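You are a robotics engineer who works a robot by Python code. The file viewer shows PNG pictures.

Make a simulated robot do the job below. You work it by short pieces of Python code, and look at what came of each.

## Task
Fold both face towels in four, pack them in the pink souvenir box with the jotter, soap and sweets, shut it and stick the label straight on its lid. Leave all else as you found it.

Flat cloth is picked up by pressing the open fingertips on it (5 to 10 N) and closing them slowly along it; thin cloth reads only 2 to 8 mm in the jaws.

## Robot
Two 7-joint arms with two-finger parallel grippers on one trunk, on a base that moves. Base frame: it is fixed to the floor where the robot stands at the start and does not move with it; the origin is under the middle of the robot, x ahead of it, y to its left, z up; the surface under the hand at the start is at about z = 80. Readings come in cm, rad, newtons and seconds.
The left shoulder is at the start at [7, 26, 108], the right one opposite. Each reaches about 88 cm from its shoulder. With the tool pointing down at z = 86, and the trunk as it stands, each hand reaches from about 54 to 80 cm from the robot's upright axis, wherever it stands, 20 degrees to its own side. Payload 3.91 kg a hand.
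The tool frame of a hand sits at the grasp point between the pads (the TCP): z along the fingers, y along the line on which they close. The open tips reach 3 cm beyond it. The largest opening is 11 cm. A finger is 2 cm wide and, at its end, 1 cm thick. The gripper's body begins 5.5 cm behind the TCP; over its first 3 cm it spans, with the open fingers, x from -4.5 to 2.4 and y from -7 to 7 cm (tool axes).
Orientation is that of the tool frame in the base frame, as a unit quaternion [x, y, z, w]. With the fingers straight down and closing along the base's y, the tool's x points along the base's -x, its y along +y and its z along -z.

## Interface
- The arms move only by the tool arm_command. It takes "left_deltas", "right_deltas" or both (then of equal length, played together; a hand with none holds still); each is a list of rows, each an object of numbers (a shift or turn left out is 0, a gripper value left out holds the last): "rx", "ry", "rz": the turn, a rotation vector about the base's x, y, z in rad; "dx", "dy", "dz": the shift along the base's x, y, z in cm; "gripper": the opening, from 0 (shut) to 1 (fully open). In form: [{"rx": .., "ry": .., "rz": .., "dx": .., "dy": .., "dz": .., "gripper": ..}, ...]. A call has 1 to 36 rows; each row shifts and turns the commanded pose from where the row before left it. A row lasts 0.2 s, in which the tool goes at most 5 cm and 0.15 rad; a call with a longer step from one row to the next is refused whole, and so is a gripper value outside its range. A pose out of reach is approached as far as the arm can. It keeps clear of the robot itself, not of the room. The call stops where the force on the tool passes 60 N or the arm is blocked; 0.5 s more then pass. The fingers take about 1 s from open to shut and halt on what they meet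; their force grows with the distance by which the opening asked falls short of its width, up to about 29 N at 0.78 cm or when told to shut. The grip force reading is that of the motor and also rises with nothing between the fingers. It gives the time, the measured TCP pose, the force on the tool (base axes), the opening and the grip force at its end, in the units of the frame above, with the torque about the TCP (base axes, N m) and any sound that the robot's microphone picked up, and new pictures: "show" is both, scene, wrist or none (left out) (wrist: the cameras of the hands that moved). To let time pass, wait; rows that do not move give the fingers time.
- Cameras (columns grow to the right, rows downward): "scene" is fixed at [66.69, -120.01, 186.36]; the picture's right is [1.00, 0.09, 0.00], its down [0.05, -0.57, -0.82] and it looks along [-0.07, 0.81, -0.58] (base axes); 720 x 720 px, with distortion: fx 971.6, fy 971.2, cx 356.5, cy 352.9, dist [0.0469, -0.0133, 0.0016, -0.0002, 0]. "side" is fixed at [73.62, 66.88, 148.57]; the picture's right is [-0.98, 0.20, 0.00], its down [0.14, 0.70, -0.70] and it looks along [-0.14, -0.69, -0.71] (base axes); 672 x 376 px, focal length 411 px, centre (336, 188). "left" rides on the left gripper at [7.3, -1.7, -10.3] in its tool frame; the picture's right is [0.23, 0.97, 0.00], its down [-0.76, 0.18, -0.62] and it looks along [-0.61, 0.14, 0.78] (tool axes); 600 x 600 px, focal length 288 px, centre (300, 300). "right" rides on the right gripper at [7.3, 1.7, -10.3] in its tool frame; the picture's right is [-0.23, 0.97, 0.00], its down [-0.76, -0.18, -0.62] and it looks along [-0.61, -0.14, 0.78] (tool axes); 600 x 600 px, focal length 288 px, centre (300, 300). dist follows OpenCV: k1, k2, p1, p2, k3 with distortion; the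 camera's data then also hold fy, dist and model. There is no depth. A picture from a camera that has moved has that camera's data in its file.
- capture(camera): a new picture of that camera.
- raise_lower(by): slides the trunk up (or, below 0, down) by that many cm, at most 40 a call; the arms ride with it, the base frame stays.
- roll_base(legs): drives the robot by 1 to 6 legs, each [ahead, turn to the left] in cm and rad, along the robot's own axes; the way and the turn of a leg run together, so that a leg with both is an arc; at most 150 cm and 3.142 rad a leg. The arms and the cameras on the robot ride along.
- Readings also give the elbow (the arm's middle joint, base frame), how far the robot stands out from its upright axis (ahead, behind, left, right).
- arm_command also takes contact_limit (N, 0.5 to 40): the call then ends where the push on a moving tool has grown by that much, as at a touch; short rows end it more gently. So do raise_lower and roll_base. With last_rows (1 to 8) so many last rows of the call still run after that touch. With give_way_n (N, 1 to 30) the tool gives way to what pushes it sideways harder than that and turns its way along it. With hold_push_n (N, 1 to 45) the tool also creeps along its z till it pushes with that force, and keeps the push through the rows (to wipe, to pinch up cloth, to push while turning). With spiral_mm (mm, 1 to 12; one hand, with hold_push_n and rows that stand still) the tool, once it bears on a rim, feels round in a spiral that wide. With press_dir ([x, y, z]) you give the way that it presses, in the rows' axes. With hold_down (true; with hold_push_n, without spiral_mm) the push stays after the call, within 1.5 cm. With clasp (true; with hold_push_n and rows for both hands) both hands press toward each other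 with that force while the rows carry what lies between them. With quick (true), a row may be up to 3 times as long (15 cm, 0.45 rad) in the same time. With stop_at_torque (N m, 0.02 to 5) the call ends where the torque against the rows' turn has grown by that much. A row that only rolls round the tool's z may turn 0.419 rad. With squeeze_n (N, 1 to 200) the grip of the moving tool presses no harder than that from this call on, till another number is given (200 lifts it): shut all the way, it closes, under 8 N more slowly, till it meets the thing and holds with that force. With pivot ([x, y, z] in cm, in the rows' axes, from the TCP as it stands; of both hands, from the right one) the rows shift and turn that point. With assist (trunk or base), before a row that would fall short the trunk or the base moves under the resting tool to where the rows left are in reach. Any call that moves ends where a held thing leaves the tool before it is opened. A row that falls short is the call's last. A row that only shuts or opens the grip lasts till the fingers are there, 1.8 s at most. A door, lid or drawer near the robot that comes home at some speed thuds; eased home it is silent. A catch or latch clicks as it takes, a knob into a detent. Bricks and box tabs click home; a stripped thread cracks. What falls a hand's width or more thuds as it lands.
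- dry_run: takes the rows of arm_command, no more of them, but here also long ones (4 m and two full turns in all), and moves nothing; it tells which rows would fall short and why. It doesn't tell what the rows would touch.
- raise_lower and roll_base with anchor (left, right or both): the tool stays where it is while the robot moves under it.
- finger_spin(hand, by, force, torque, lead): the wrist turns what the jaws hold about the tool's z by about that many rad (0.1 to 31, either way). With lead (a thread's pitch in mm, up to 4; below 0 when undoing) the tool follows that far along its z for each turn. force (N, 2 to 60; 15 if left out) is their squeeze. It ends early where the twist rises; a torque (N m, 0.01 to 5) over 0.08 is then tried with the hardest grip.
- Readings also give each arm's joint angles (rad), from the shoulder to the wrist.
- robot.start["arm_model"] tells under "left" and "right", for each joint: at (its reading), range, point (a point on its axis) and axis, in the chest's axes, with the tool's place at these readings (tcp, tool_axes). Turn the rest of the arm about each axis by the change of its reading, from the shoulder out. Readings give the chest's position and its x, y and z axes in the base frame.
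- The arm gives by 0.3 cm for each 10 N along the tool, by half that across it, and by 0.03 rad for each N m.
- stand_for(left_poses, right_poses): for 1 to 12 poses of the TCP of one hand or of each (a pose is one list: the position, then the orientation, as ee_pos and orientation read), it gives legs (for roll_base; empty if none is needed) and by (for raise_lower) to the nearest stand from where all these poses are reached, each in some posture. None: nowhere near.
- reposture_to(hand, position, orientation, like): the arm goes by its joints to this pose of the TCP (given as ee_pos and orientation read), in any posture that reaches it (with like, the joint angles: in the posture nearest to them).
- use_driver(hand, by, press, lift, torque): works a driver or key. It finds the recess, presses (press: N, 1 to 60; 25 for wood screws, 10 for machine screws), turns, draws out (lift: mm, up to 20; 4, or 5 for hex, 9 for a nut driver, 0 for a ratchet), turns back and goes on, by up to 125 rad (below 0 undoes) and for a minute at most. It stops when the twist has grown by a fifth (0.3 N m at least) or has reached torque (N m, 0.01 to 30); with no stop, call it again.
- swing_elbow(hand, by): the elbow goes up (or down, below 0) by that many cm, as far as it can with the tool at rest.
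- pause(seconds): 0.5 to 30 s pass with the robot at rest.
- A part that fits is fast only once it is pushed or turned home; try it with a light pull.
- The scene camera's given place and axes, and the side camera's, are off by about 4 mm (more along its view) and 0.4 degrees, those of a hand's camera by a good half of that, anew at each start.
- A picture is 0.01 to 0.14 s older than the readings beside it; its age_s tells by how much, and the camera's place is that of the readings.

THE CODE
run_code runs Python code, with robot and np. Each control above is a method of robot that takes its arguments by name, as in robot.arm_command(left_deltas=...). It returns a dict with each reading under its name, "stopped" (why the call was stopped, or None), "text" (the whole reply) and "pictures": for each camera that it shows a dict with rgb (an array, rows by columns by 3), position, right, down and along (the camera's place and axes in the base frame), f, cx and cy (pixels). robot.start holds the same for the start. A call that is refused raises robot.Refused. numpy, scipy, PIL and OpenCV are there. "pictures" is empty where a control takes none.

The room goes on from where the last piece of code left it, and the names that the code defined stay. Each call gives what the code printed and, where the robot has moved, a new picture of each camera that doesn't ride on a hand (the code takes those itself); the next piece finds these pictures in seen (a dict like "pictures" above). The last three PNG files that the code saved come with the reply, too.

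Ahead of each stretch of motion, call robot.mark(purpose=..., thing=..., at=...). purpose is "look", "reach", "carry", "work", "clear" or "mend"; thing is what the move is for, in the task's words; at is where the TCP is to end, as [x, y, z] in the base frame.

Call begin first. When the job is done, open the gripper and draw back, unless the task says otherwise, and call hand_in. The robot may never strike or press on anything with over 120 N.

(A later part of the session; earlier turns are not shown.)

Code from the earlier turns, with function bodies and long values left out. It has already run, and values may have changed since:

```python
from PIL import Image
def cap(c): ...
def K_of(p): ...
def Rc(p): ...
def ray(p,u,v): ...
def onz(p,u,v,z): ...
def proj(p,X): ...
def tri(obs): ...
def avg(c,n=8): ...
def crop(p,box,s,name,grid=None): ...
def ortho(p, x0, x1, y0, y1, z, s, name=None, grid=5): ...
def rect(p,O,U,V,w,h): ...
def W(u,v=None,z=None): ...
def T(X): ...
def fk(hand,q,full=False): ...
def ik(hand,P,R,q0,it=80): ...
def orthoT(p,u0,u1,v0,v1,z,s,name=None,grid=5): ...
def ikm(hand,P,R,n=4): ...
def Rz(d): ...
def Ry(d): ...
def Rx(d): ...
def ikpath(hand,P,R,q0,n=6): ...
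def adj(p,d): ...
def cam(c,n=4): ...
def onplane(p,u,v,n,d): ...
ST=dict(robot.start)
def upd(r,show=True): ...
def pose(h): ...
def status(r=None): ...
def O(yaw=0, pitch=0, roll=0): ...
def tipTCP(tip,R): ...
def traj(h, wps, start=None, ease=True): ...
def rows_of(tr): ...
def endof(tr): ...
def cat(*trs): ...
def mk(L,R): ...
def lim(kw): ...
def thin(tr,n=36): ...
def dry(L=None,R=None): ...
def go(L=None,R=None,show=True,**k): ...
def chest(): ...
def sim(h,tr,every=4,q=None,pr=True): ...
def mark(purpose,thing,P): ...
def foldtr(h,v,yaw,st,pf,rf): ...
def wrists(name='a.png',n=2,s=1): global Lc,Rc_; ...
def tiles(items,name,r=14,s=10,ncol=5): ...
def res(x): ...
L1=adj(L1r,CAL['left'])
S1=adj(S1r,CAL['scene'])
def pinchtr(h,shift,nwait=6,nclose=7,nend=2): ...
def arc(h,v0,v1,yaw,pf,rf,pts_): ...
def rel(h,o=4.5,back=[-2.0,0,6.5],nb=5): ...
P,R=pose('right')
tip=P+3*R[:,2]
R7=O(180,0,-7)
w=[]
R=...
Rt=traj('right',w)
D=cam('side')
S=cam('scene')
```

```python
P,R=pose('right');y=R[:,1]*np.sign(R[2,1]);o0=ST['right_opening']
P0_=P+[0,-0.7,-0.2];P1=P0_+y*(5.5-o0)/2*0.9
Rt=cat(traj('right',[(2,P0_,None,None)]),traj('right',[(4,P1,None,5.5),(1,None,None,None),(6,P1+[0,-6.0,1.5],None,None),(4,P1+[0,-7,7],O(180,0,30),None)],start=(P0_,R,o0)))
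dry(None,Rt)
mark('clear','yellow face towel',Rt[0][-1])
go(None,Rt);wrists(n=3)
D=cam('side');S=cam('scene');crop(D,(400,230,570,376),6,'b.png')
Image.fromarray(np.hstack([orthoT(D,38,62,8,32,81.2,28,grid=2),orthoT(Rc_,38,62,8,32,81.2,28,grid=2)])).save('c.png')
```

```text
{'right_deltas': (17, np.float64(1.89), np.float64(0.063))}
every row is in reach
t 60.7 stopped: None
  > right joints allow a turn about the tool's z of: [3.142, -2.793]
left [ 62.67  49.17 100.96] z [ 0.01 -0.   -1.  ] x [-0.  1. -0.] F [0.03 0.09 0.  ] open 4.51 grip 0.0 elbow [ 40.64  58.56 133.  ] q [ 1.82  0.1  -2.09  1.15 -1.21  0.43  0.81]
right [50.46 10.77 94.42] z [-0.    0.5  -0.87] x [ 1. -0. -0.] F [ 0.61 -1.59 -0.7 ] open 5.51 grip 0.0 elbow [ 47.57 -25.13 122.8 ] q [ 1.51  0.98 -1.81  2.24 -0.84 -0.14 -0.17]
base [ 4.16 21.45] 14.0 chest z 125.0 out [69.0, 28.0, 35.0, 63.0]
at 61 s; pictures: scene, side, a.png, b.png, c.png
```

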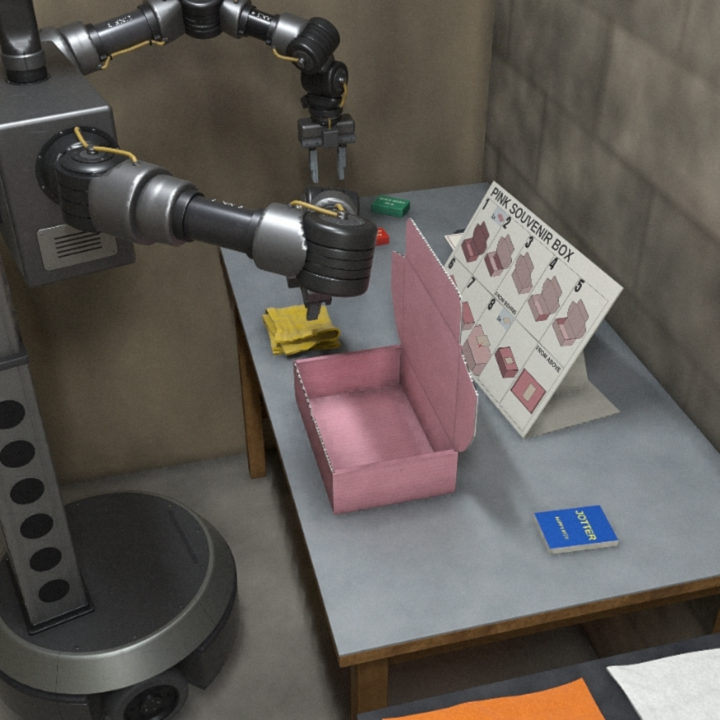

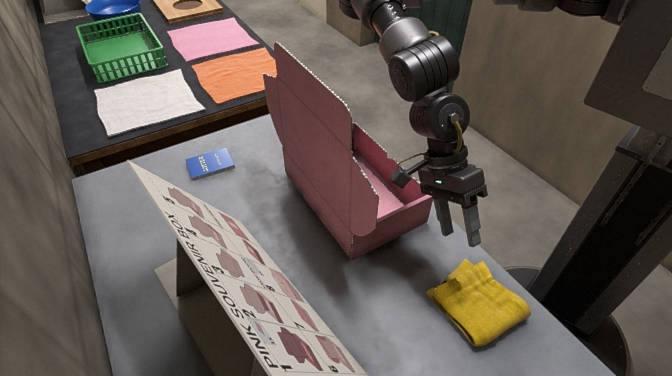

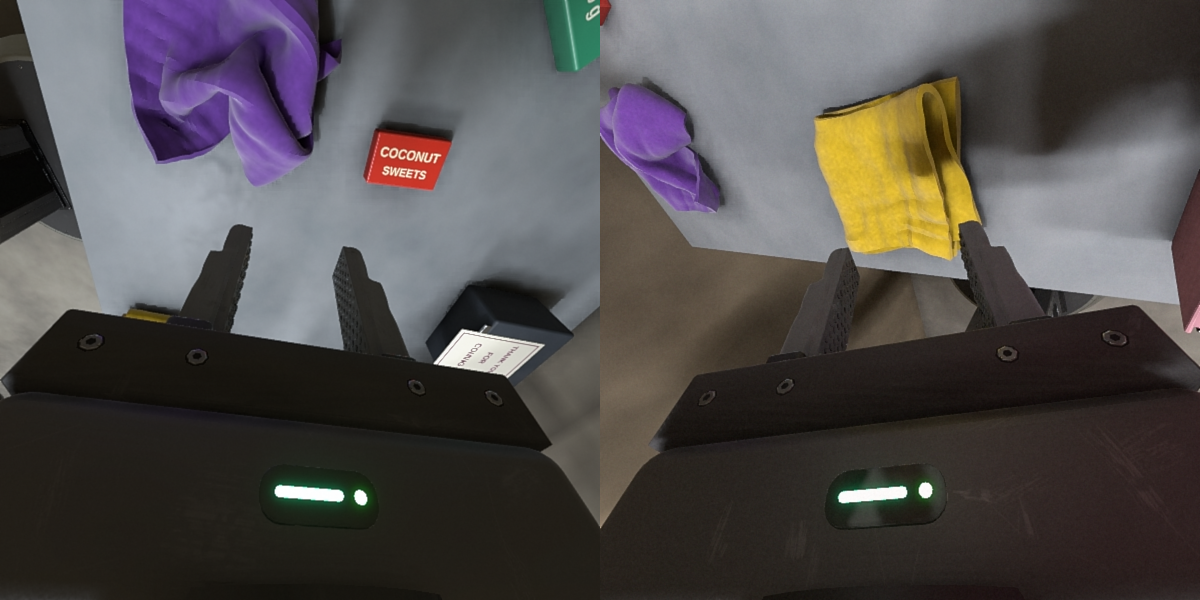

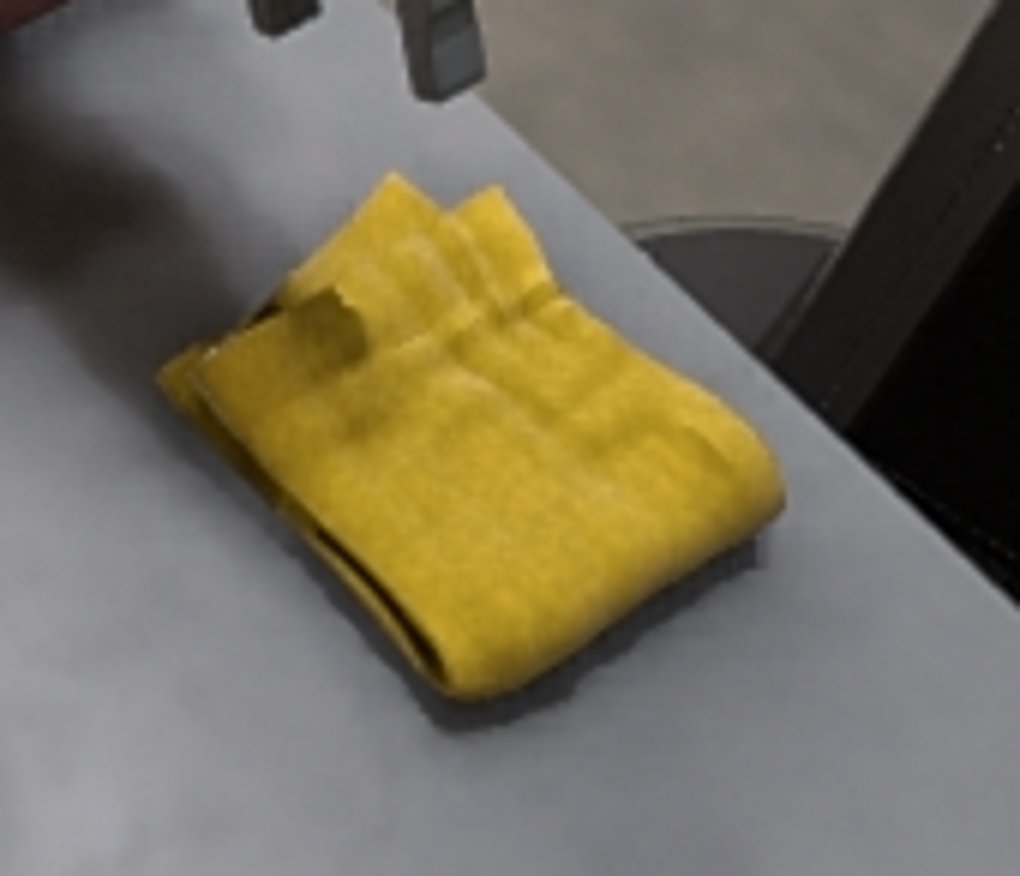

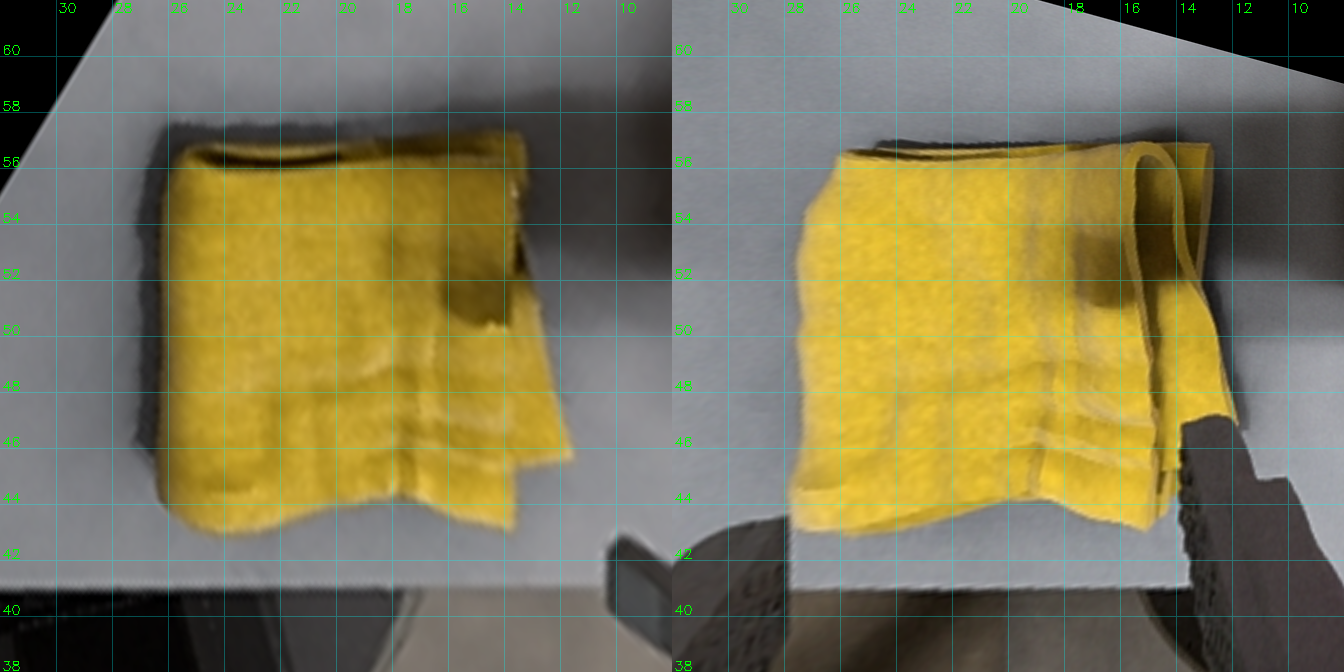

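```python
Lc=cam('left',6)
A,e=tri([(L1,307.8,35.8),(Lc,157,162.5),(S1,277,242)]);print(T(A),e)
crop(Lc,(100,0,360,200),5,'a.png',20)
crop(S1,(245,200,345,270),12,'b.png',10)
crop(Rc_,(0,60,150,230),6,'c.png',20)
```

```text
[51.01 47.86 84.9 ] [array([0.2, 0.9]), array([-0.9,  0.3]), array([-0.1,  0.1])]
at 61 s; pictures: a.png, b.png, c.png
```

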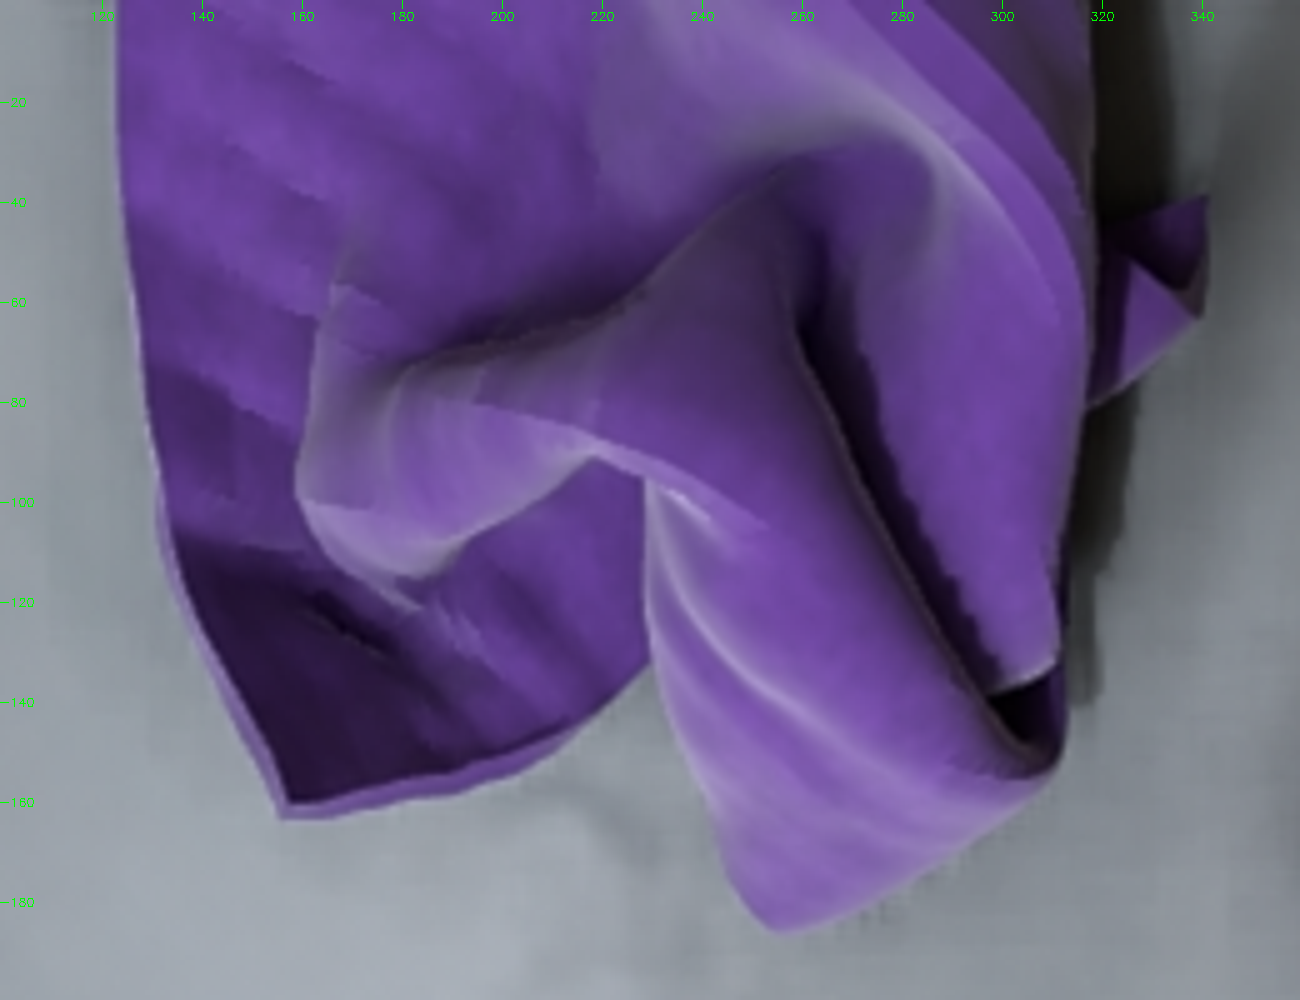

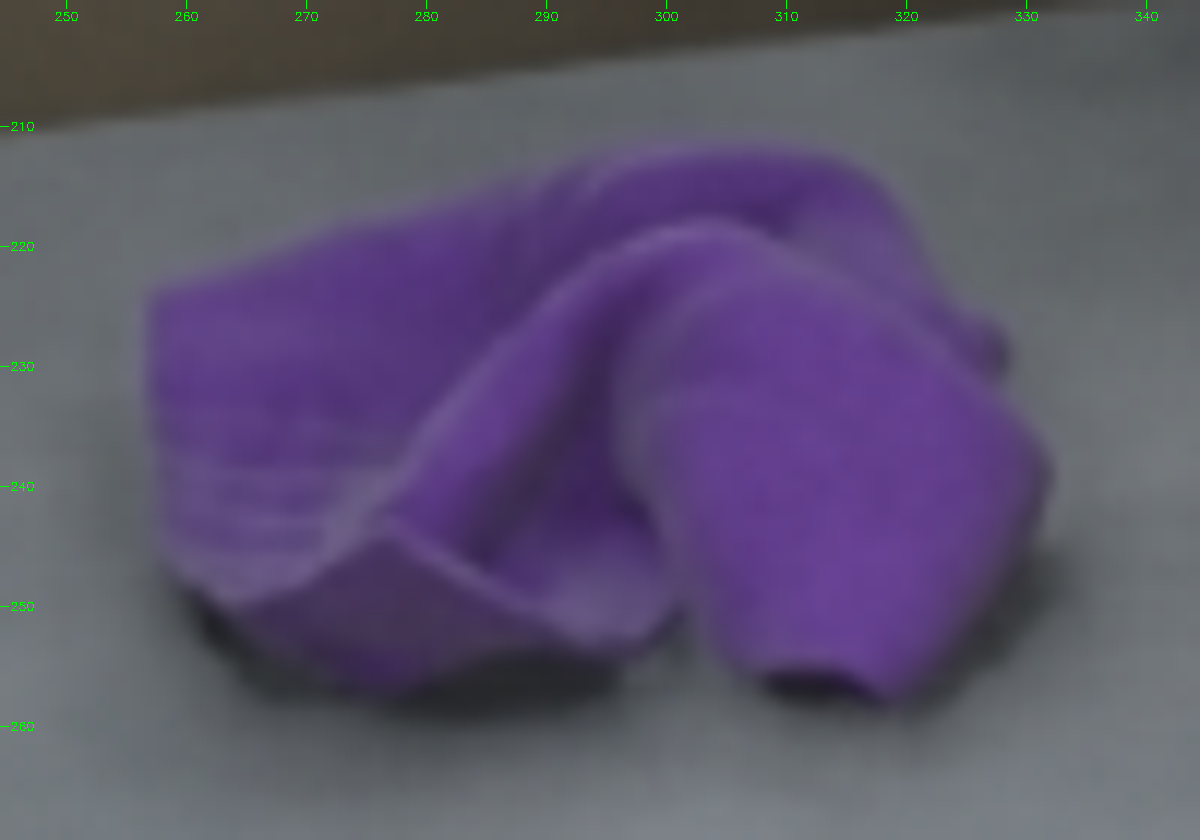

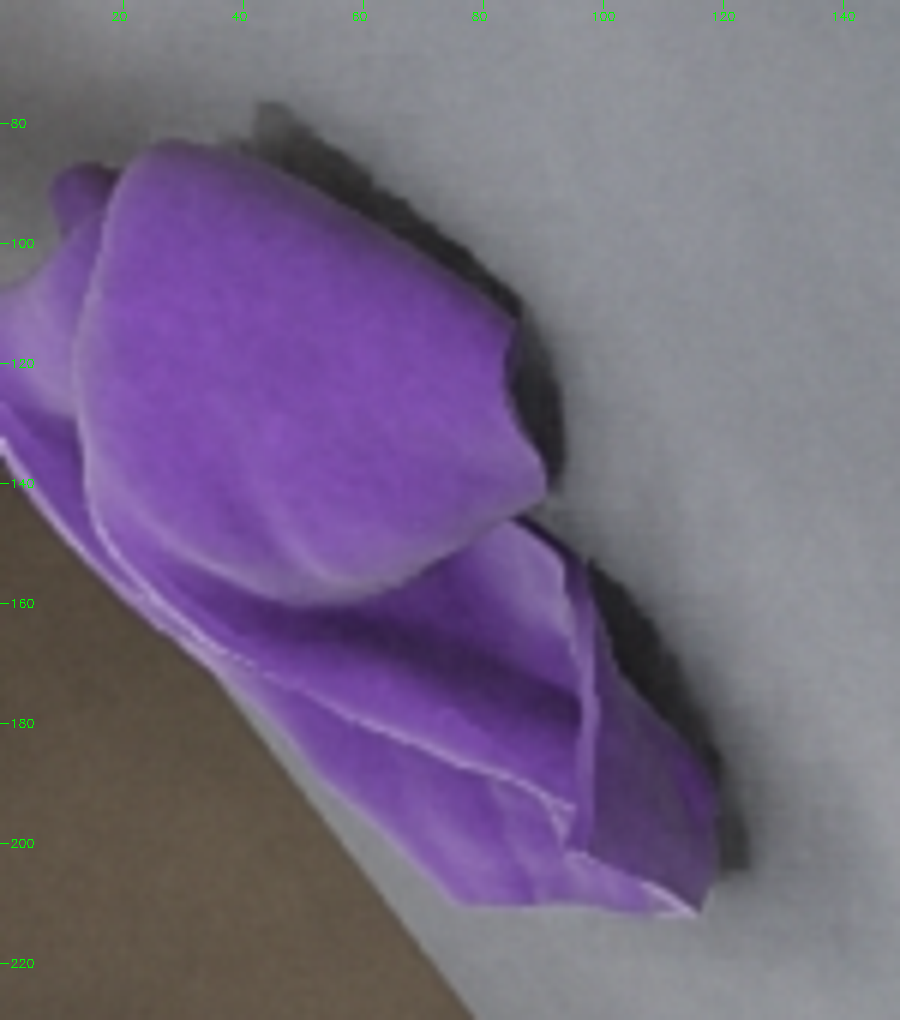

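```python
YA=-27
Lt=traj('left',[(6,[54,48.5,94],O(-45),3.0),(5,[51.0,48.1,85.7],O(YA),None)])
Ll=traj('left',[(5,[53,50,97],O(-35),None),(6,[55,47,113],O(-65,0,-8),None),(6,[55,41,121.5],O(-85,0,-20),None)],start=endof(Lt))
Rt=traj('right',[(11,None,None,None),(17,[54,15,100],O(90,0,65),5)])
La=cat(Lt,Ll);dry(La,Rt);sim('left',La,3);sim('right',Rt,4)
```

```text
{'left_deltas': (28, np.float64(3.08), np.float64(0.154)), 'right_deltas': (28, np.float64(0.69), np.float64(0.122))}
every row is in reach
0 [ 62.67  49.17 100.96] e0.000 [ 1.82  0.1  -2.09  1.14 -1.21  0.43  0.81] elb [ 40.68  58.55 133.03] j5 [ 60.16  47.04 127.  ]
3 [58.96 48.9  98.51] e0.000 [ 1.76  0.2  -1.97  1.35 -1.26  0.26  1.27] elb [ 39.87  62.12 131.08] j5 [ 57.29  47.71 125.  ]
6 [54.  48.5 94. ] e0.000 [ 1.66  0.29 -1.89  1.57 -1.27  0.08  1.82] elb [ 38.91  65.34 127.24] j5 [ 53.45  48.18 120.73]
9 [51.65 48.2  87.96] e0.000 [ 1.53  0.31 -1.9   1.6  -1.23 -0.05  2.05] elb [ 38.61  65.9  122.66] j5 [ 51.95  48.38 114.71]
12 [51.15 48.3  86.48] e0.000 [ 1.5   0.32 -1.9   1.6  -1.22 -0.08  2.12] elb [ 38.42  66.07 121.47] j5 [ 51.64  48.6  113.21]
15 [52.56 49.8  94.26] e0.000 [ 1.65  0.35 -1.86  1.64 -1.3   0.06  2.04] elb [ 37.94  67.18 126.99] j5 [ 52.19  49.59 121.  ]
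18 [ 53.84  49.52 102.5 ] e0.000 [ 1.8   0.36 -1.81  1.64 -1.36  0.21  1.84] elb [ 37.08  67.33 132.41] j5 [ 52.22  49.79 129.07]
21 [ 54.9   47.69 110.87] e0.000 [ 1.94  0.34 -1.77  1.57 -1.39  0.4   1.53] elb [ 36.14  66.15 137.53] j5 [ 52.2   49.12 137.  ]
24 [ 55.    44.85 116.85] e0.000 [ 2.02  0.32 -1.72  1.52 -1.38  0.54  1.32] elb [ 35.25  65.28 140.55] j5 [ 51.38  48.4  142.31]
27 [ 55.    41.35 121.13] e0.001 [ 2.06  0.29 -1.67  1.47 -1.35  0.64  1.18] elb [ 34.95  64.15 142.23] j5 [ 50.83  47.31 145.72]
28 [ 55.   41.  121.5] e0.000 [ 2.06  0.29 -1.66  1.47 -1.34  0.66  1.15] elb [ 34.91  64.22 142.24] j5 [ 50.84  47.46 145.91]
0 [50.46 10.77 94.42] e0.000 [ 1.51  0.98 -1.81  2.24 -0.84 -0.13 -0.17] elb [ 47.56 -25.12 122.83] j5 [ 51.52  -2.68 117.45]
4 [50.46 10.77 94.42] e0.000 [ 1.51  0.98 -1.81  2.24 -0.84 -0.13 -0.17] elb [ 47.56 -25.12 122.83] j5 [ 51.52  -2.68 117.45]
8 [50.46 10.77 94.42] e0.000 [ 1.51  0.98 -1.81  2.24 -0.84 -0.13 -0.17] elb [ 47.56 -25.12 122.83] j5 [ 51.52  -2.68 117.45]
12 [50.5  10.81 94.48] e0.000 [ 1.5   0.99 -1.81  2.22 -0.82 -0.11 -0.14] elb [ 47.36 -25.37 122.71] j5 [ 51.77  -3.02 117.3 ]
16 [51.2  11.65 95.58] e0.000 [ 1.47  1.02 -1.77  2.15 -0.74  0.06  0.1 ] elb [ 46.49 -26.38 122.1 ] j5 [ 53.3   -4.64 116.67]
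20 [52.39 13.07 97.46] e0.000 [ 1.4   1.06 -1.71  2.08 -0.6   0.21  0.47] elb [ 45.37 -27.48 120.88] j5 [ 54.3   -6.55 115.35]
24 [53.5  14.41 99.22] e0.000 [ 1.3   1.09 -1.65  2.07 -0.43  0.24  0.85] elb [ 44.12 -28.5  119.33] j5 [ 53.86  -8.03 113.48]
28 [ 54.  15. 100.] e0.001 [ 1.22  1.11 -1.62  2.09 -0.3   0.2   1.12] elb [ 43.07 -29.24 118.16] j5 [ 52.66  -8.84 111.82]
at 61 s; pictures: scene, side
```

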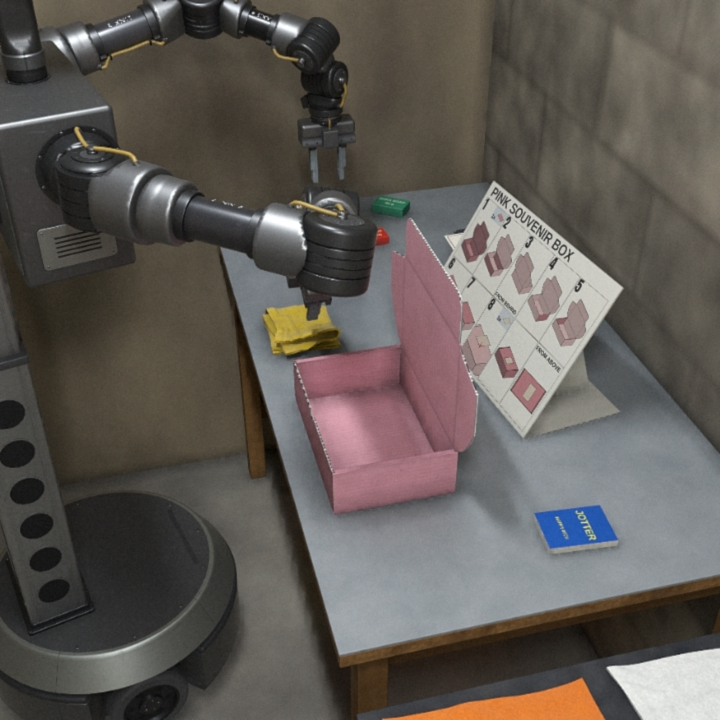

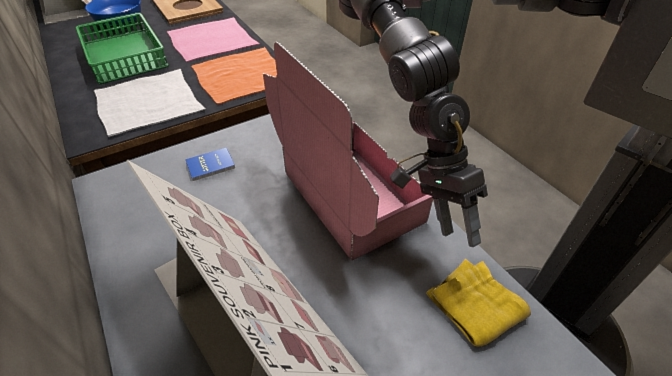

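```python
Lt=traj('left',[(7,[53,48.3,93],O(-42),3.0),(6,[51.0,48.1,85.8],O(YA),None)])
mark('reach','purple face towel',Lt[0][-1])
go(Lt,None);wrists(n=3)
```

```text
t 63.7 stopped: None
  > left joints allow a turn about the tool's z of: [5.411, -0.873]
left [51.02 48.11 85.83] z [-0.  0. -1.] x [-0.89  0.45  0.  ] F [ 0.06 -0.13  0.3 ] open 2.92 grip 0.0 elbow [ 38.75  65.58 122.  ] q [ 1.52  0.3  -1.97  1.6  -1.16 -0.06  2.16]
right [50.48 10.77 94.4 ] z [-0.    0.5  -0.87] x [ 1.  0. -0.] F [ 0.8  -1.34 -0.5 ] open 5.51 grip 0.0 elbow [ 47.57 -25.13 122.8 ] q [ 1.51  0.98 -1.81  2.24 -0.84 -0.13 -0.17]
base [ 4.16 21.45] 14.0 chest z 124.96 out [57.0, 28.0, 42.0, 63.0]
at 64 s; pictures: scene, side, a.png
```

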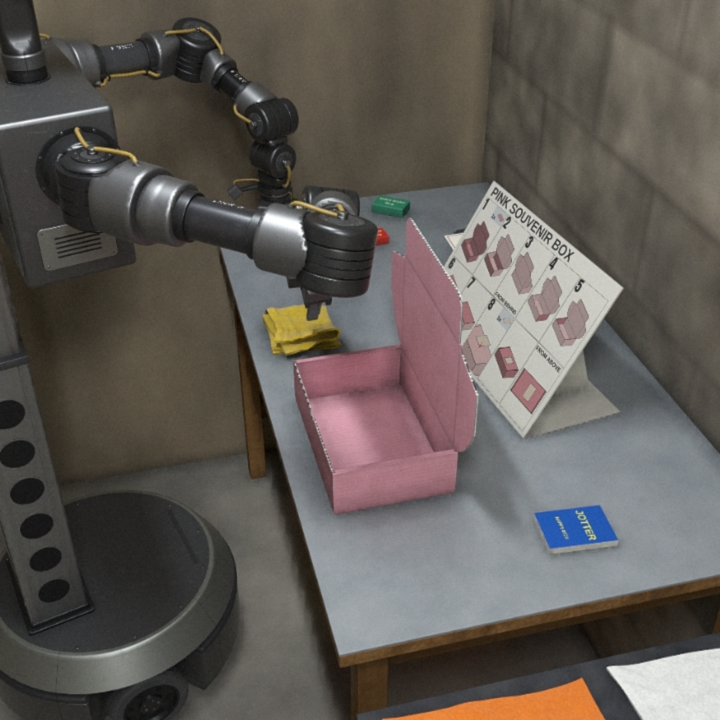

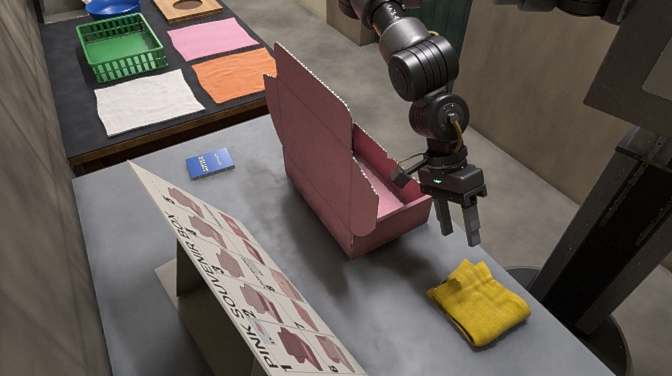

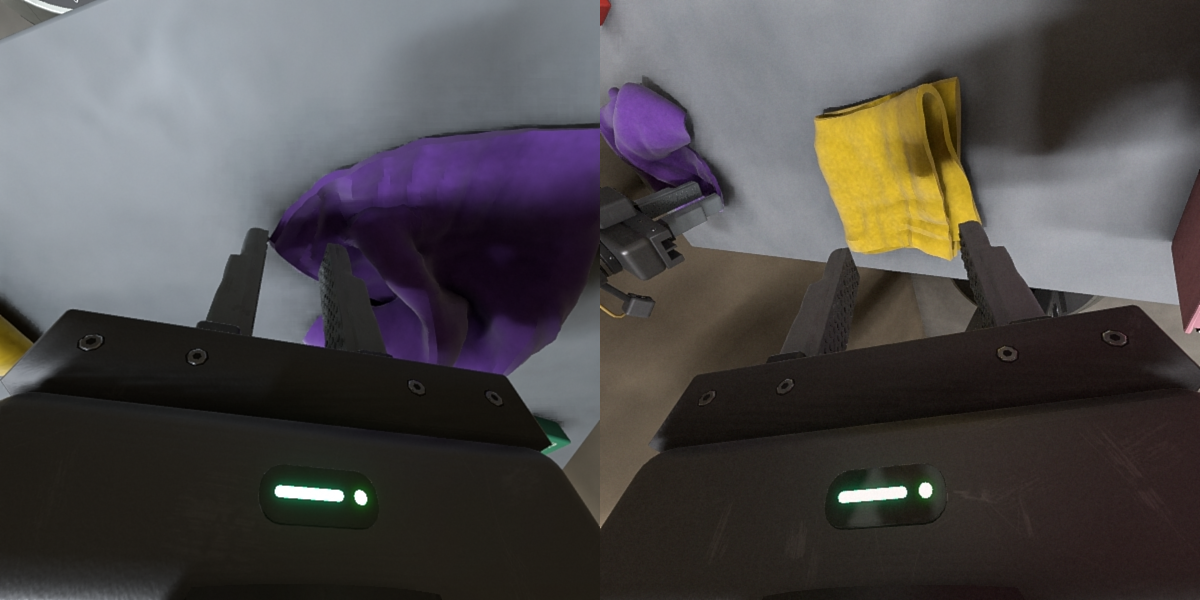

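```python
wrists(n=6)
print(proj(Lc,A),proj(Rc_,A))
def gam(name,g=0.6):
    a=np.array(Image.open(name));Image.fromarray((255*(a/255.)**g).astype(np.uint8)).save(name)
crop(Lc,(220,130,440,360),5,'a.png',20);gam('a.png')
crop(Rc_,(30,120,150,240),8,'b.png',20);gam('b.png')
```

```text
[288.93 276.35] [ 96.52 201.99]
at 64 s; pictures: a.png, b.png
```

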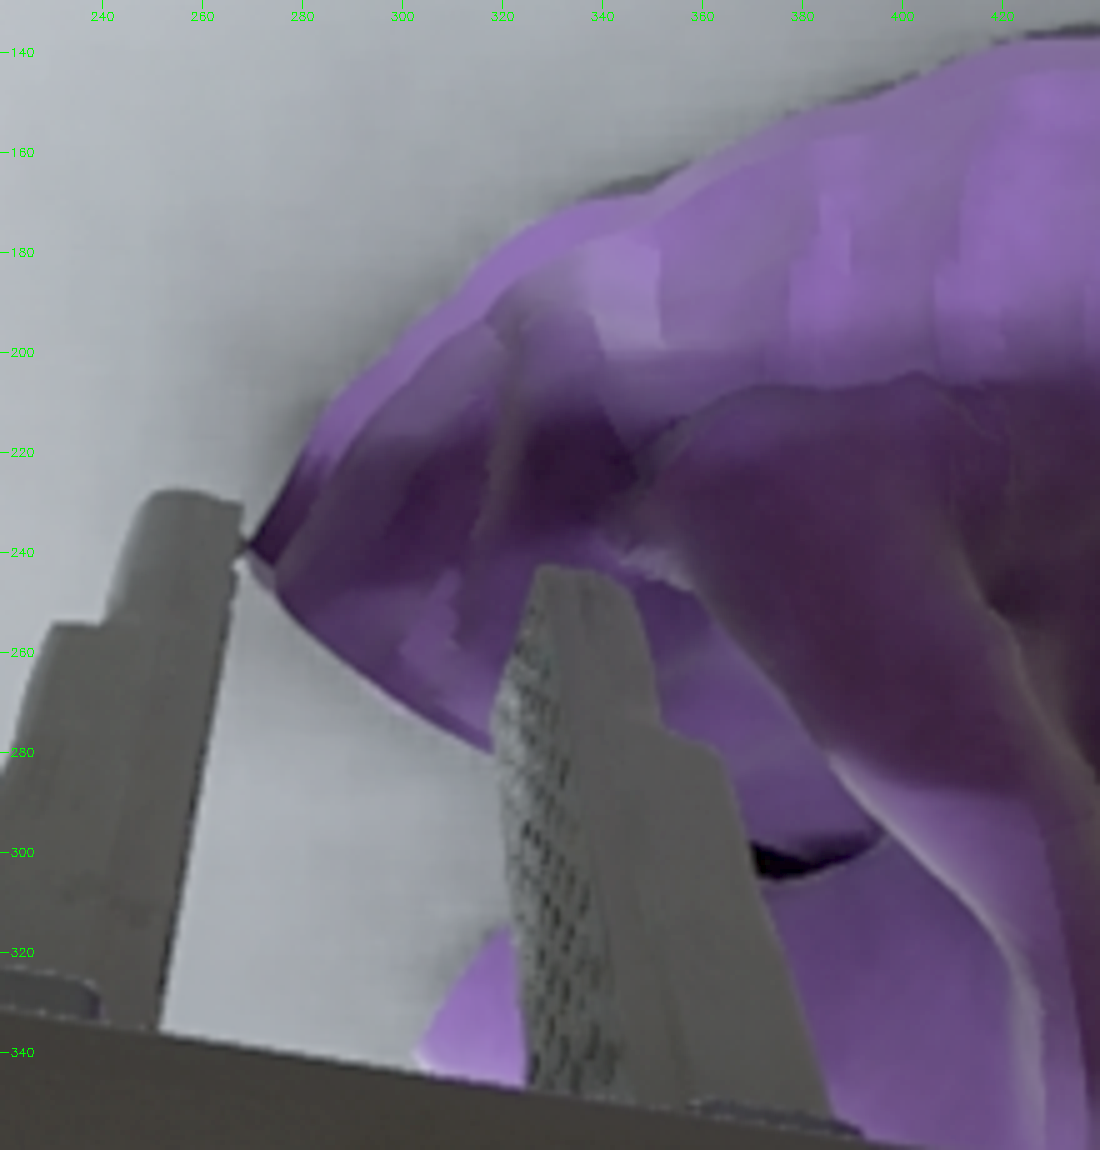

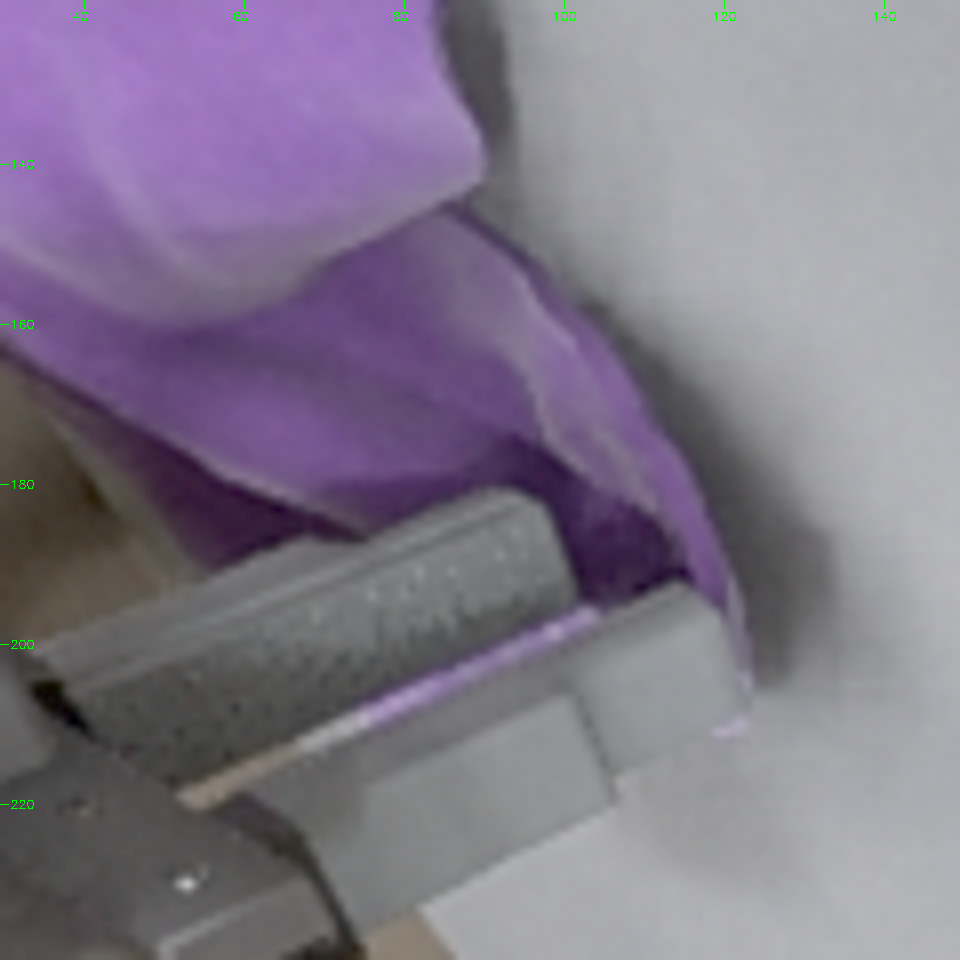

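```python
P,R=pose('left');y=R[:,1]
go(traj('left',[(2,P-0.75*y+[0,0,-0.2],None,4.2),(3,P-0.75*y+[0,0,-1.6],None,None)]),None);wrists(n=4)
crop(Lc,(220,130,440,360),4,'b.png',20);gam('b.png')
crop(Rc_,(30,120,150,240),7,'c.png',20);gam('c.png')
```

```text
t 65.2 stopped: None
  > left joints allow a turn about the tool's z of: [5.411, -0.873]
left [50.68 47.38 84.18] z [ 0.  0. -1.] x [-0.89  0.45  0.  ] F [-0.1  -0.28  0.2 ] open 4.21 grip 0.0 elbow [ 38.87  65.01 120.7 ] q [ 1.49  0.28 -1.98  1.59 -1.15 -0.09  2.16]
right [50.46 10.78 94.4 ] z [-0.    0.5  -0.87] x [ 1.  0. -0.] F [ 0.71 -1.31 -0.3 ] open 5.51 grip 0.0 elbow [ 47.57 -25.13 122.8 ] q [ 1.51  0.98 -1.81  2.24 -0.84 -0.13 -0.17]
base [ 4.16 21.45] 14.0 chest z 124.96 out [57.0, 28.0, 41.0, 63.0]
at 65 s; pictures: scene, side, a.png, b.png, c.png
```

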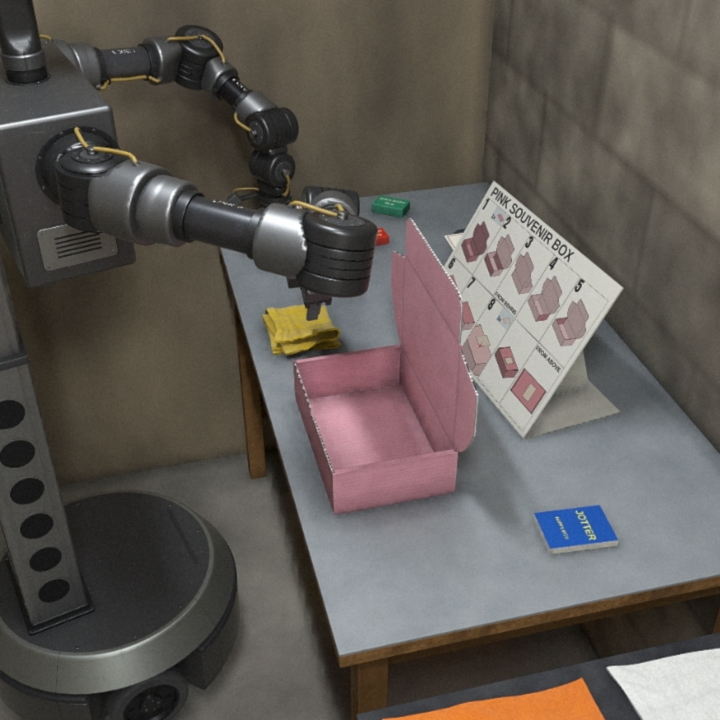

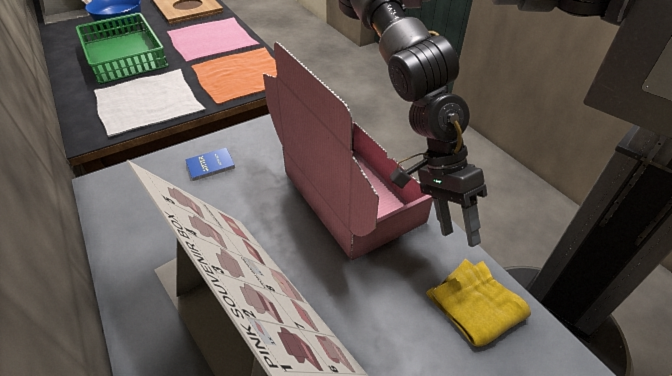

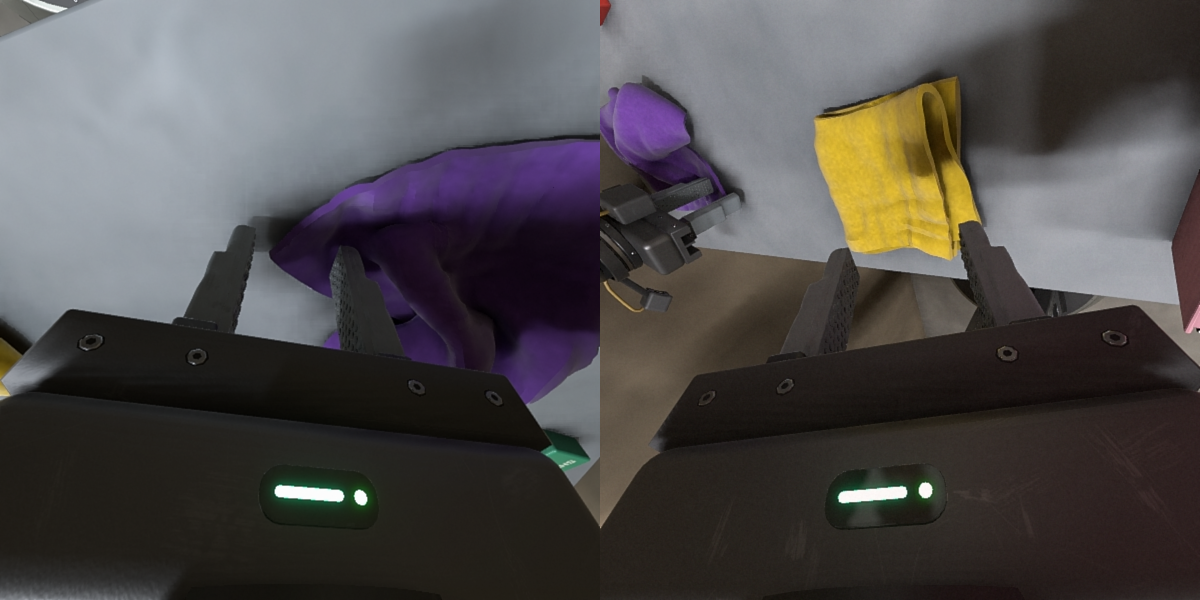

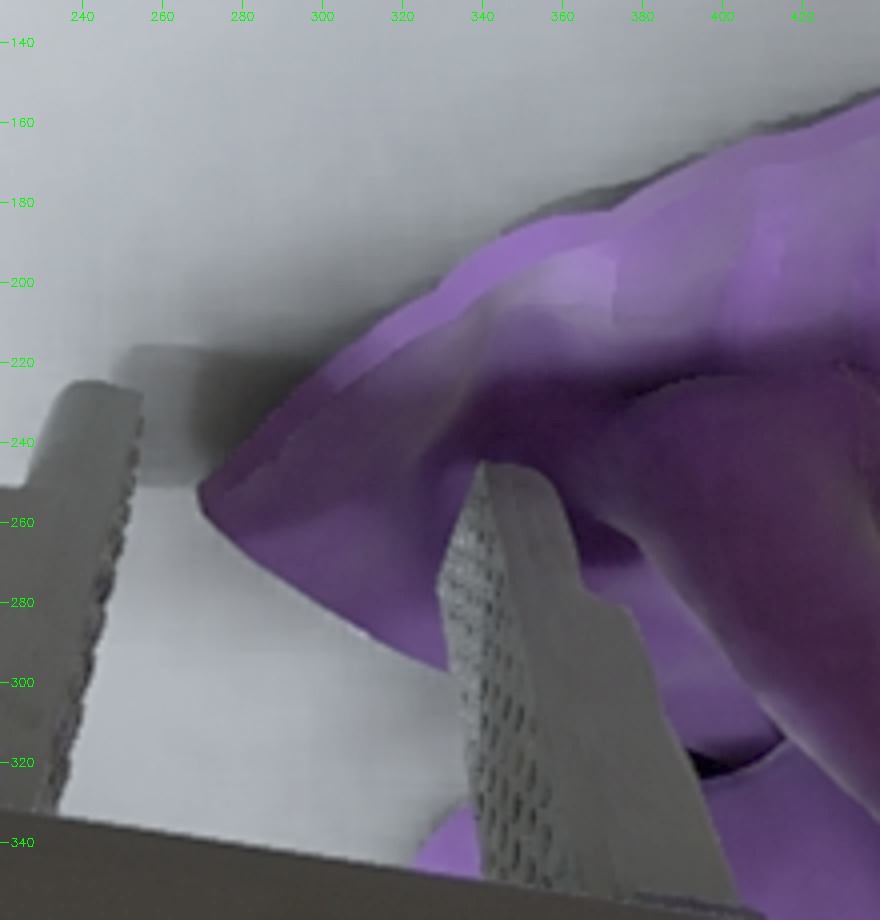

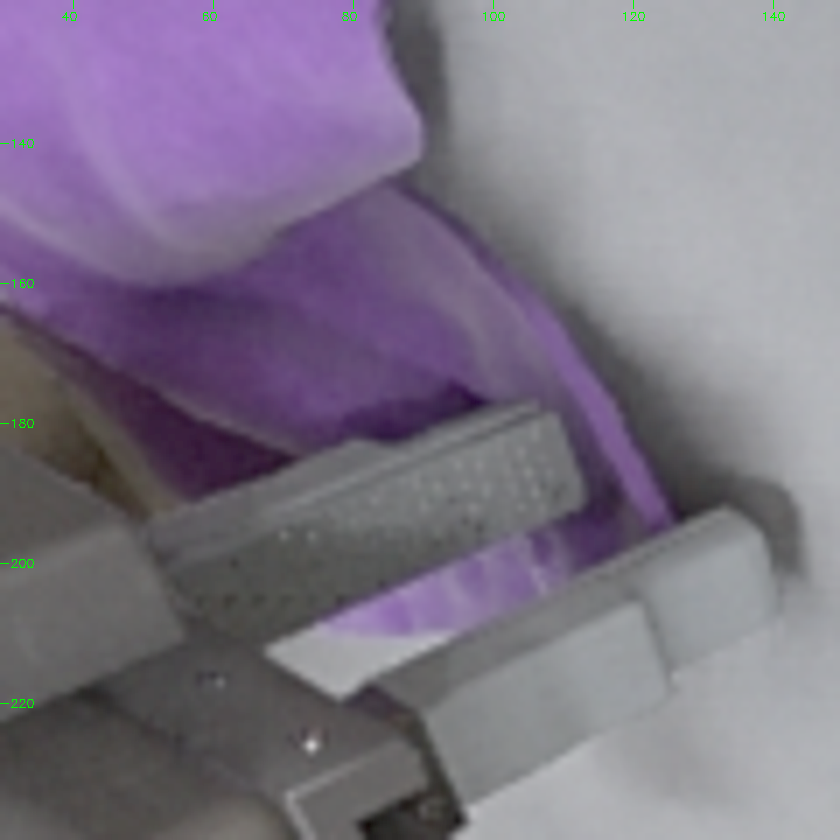

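```python
P,R=pose('left');y=R[:,1]
go(traj('left',[(8,P+1.5*y,None,0),(3,None,None,None)],ease=False),None);wrists(n=3)
crop(Lc,(220,130,440,360),4,'b.png',20);gam('b.png')
```

```text
t 67.5 stopped: None
  > left joints allow a turn about the tool's z of: [5.236, -0.873]
left [51.39 48.74 84.16] z [-0.  0. -1.] x [-0.89  0.46  0.  ] F [ 0.15 -0.48  0.1 ] open 0.26 grip 29.0 elbow [ 38.66  65.61 120.8 ] q [ 1.49  0.3  -1.98  1.55 -1.14 -0.07  2.11]
right [50.46 10.78 94.4 ] z [-0.    0.5  -0.87] x [ 1.  0. -0.] F [ 0.67 -1.4  -0.3 ] open 5.51 grip 0.2 elbow [ 47.57 -25.13 122.8 ] q [ 1.51  0.98 -1.81  2.24 -0.84 -0.13 -0.17]
base [ 4.16 21.45] 14.0 chest z 124.96 out [58.0, 28.0, 42.0, 63.0]
at 68 s; pictures: scene, side, a.png, b.png
```

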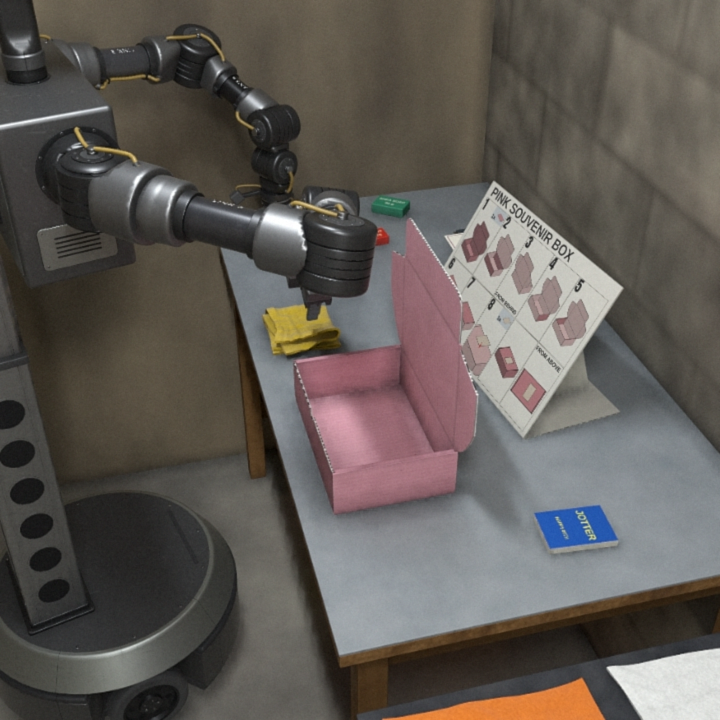

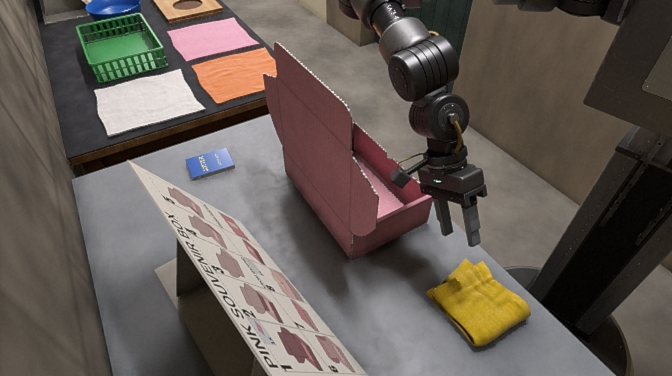

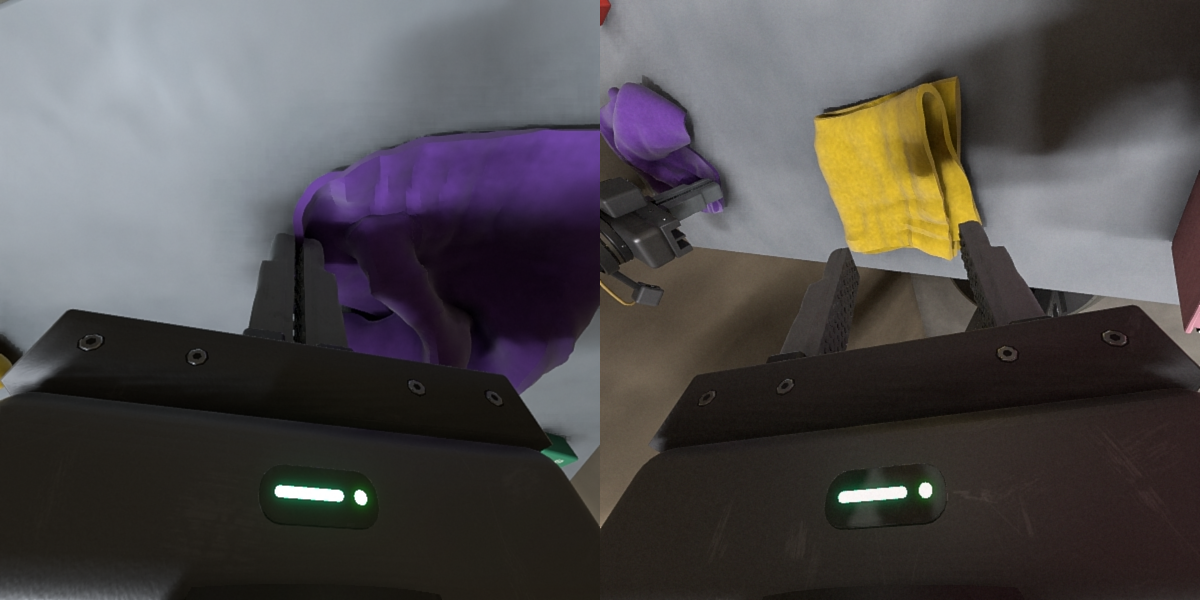

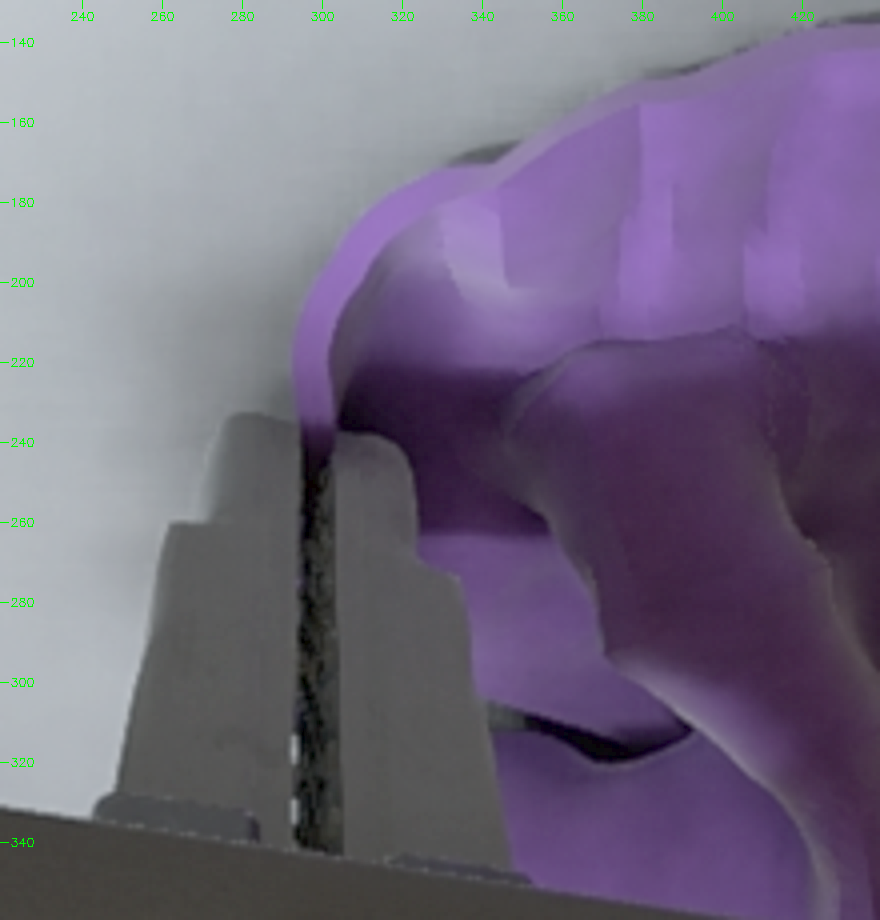

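```python
Lt=traj('left',[(6,[53.5,49,97],O(-35),None),(7,[55,48,113],O(-62,0,-6),None),(9,[55,42,121.5],O(-85,0,-15),None),(3,None,None,None)])
Rt=traj('right',[(20,[53,15,100],O(90,0,65),5),(5,None,None,None)])
dry(Lt,Rt)
mark('carry','purple face towel',Lt[0][-1])
go(Lt,Rt);wrists(n=3)
S=cam('scene');crop(S,(220,40,420,320),4.5,'b.png',20)
```

```text
{'left_deltas': (25, np.float64(2.84), np.float64(0.075)), 'right_deltas': (25, np.float64(0.56), np.float64(0.104))}
every row is in reach
t 73.0 stopped: None
  > left joints allow a turn about the tool's z of: [4.538, -1.92]
  > right joints allow a turn about the tool's z of: [1.92, -4.014]
left [ 55.04  42.08 121.5 ] z [-0.   -0.26 -0.96] x [-0.09  0.96 -0.26] F [ 0.25  0.12 -0.6 ] open 0.24 grip 29.0 elbow [ 33.3  62.4 146.2] q [ 2.2   0.25 -1.91  1.5  -1.17  0.76  1.21]
right [52.98 15.05 99.95] z [ 0.    0.91 -0.42] x [-0.   -0.42 -0.91] F [ 1.26 -2.14 -0.1 ] open 4.91 grip 0.1 elbow [ 42.76 -29.49 118.1 ] q [ 1.21  1.12 -1.62  2.13 -0.29  0.17  1.11]
base [ 4.16 21.45] 14.0 chest z 125.06 out [61.0, 28.0, 40.0, 66.0]
at 74 s; pictures: scene, side, a.png, b.png
```

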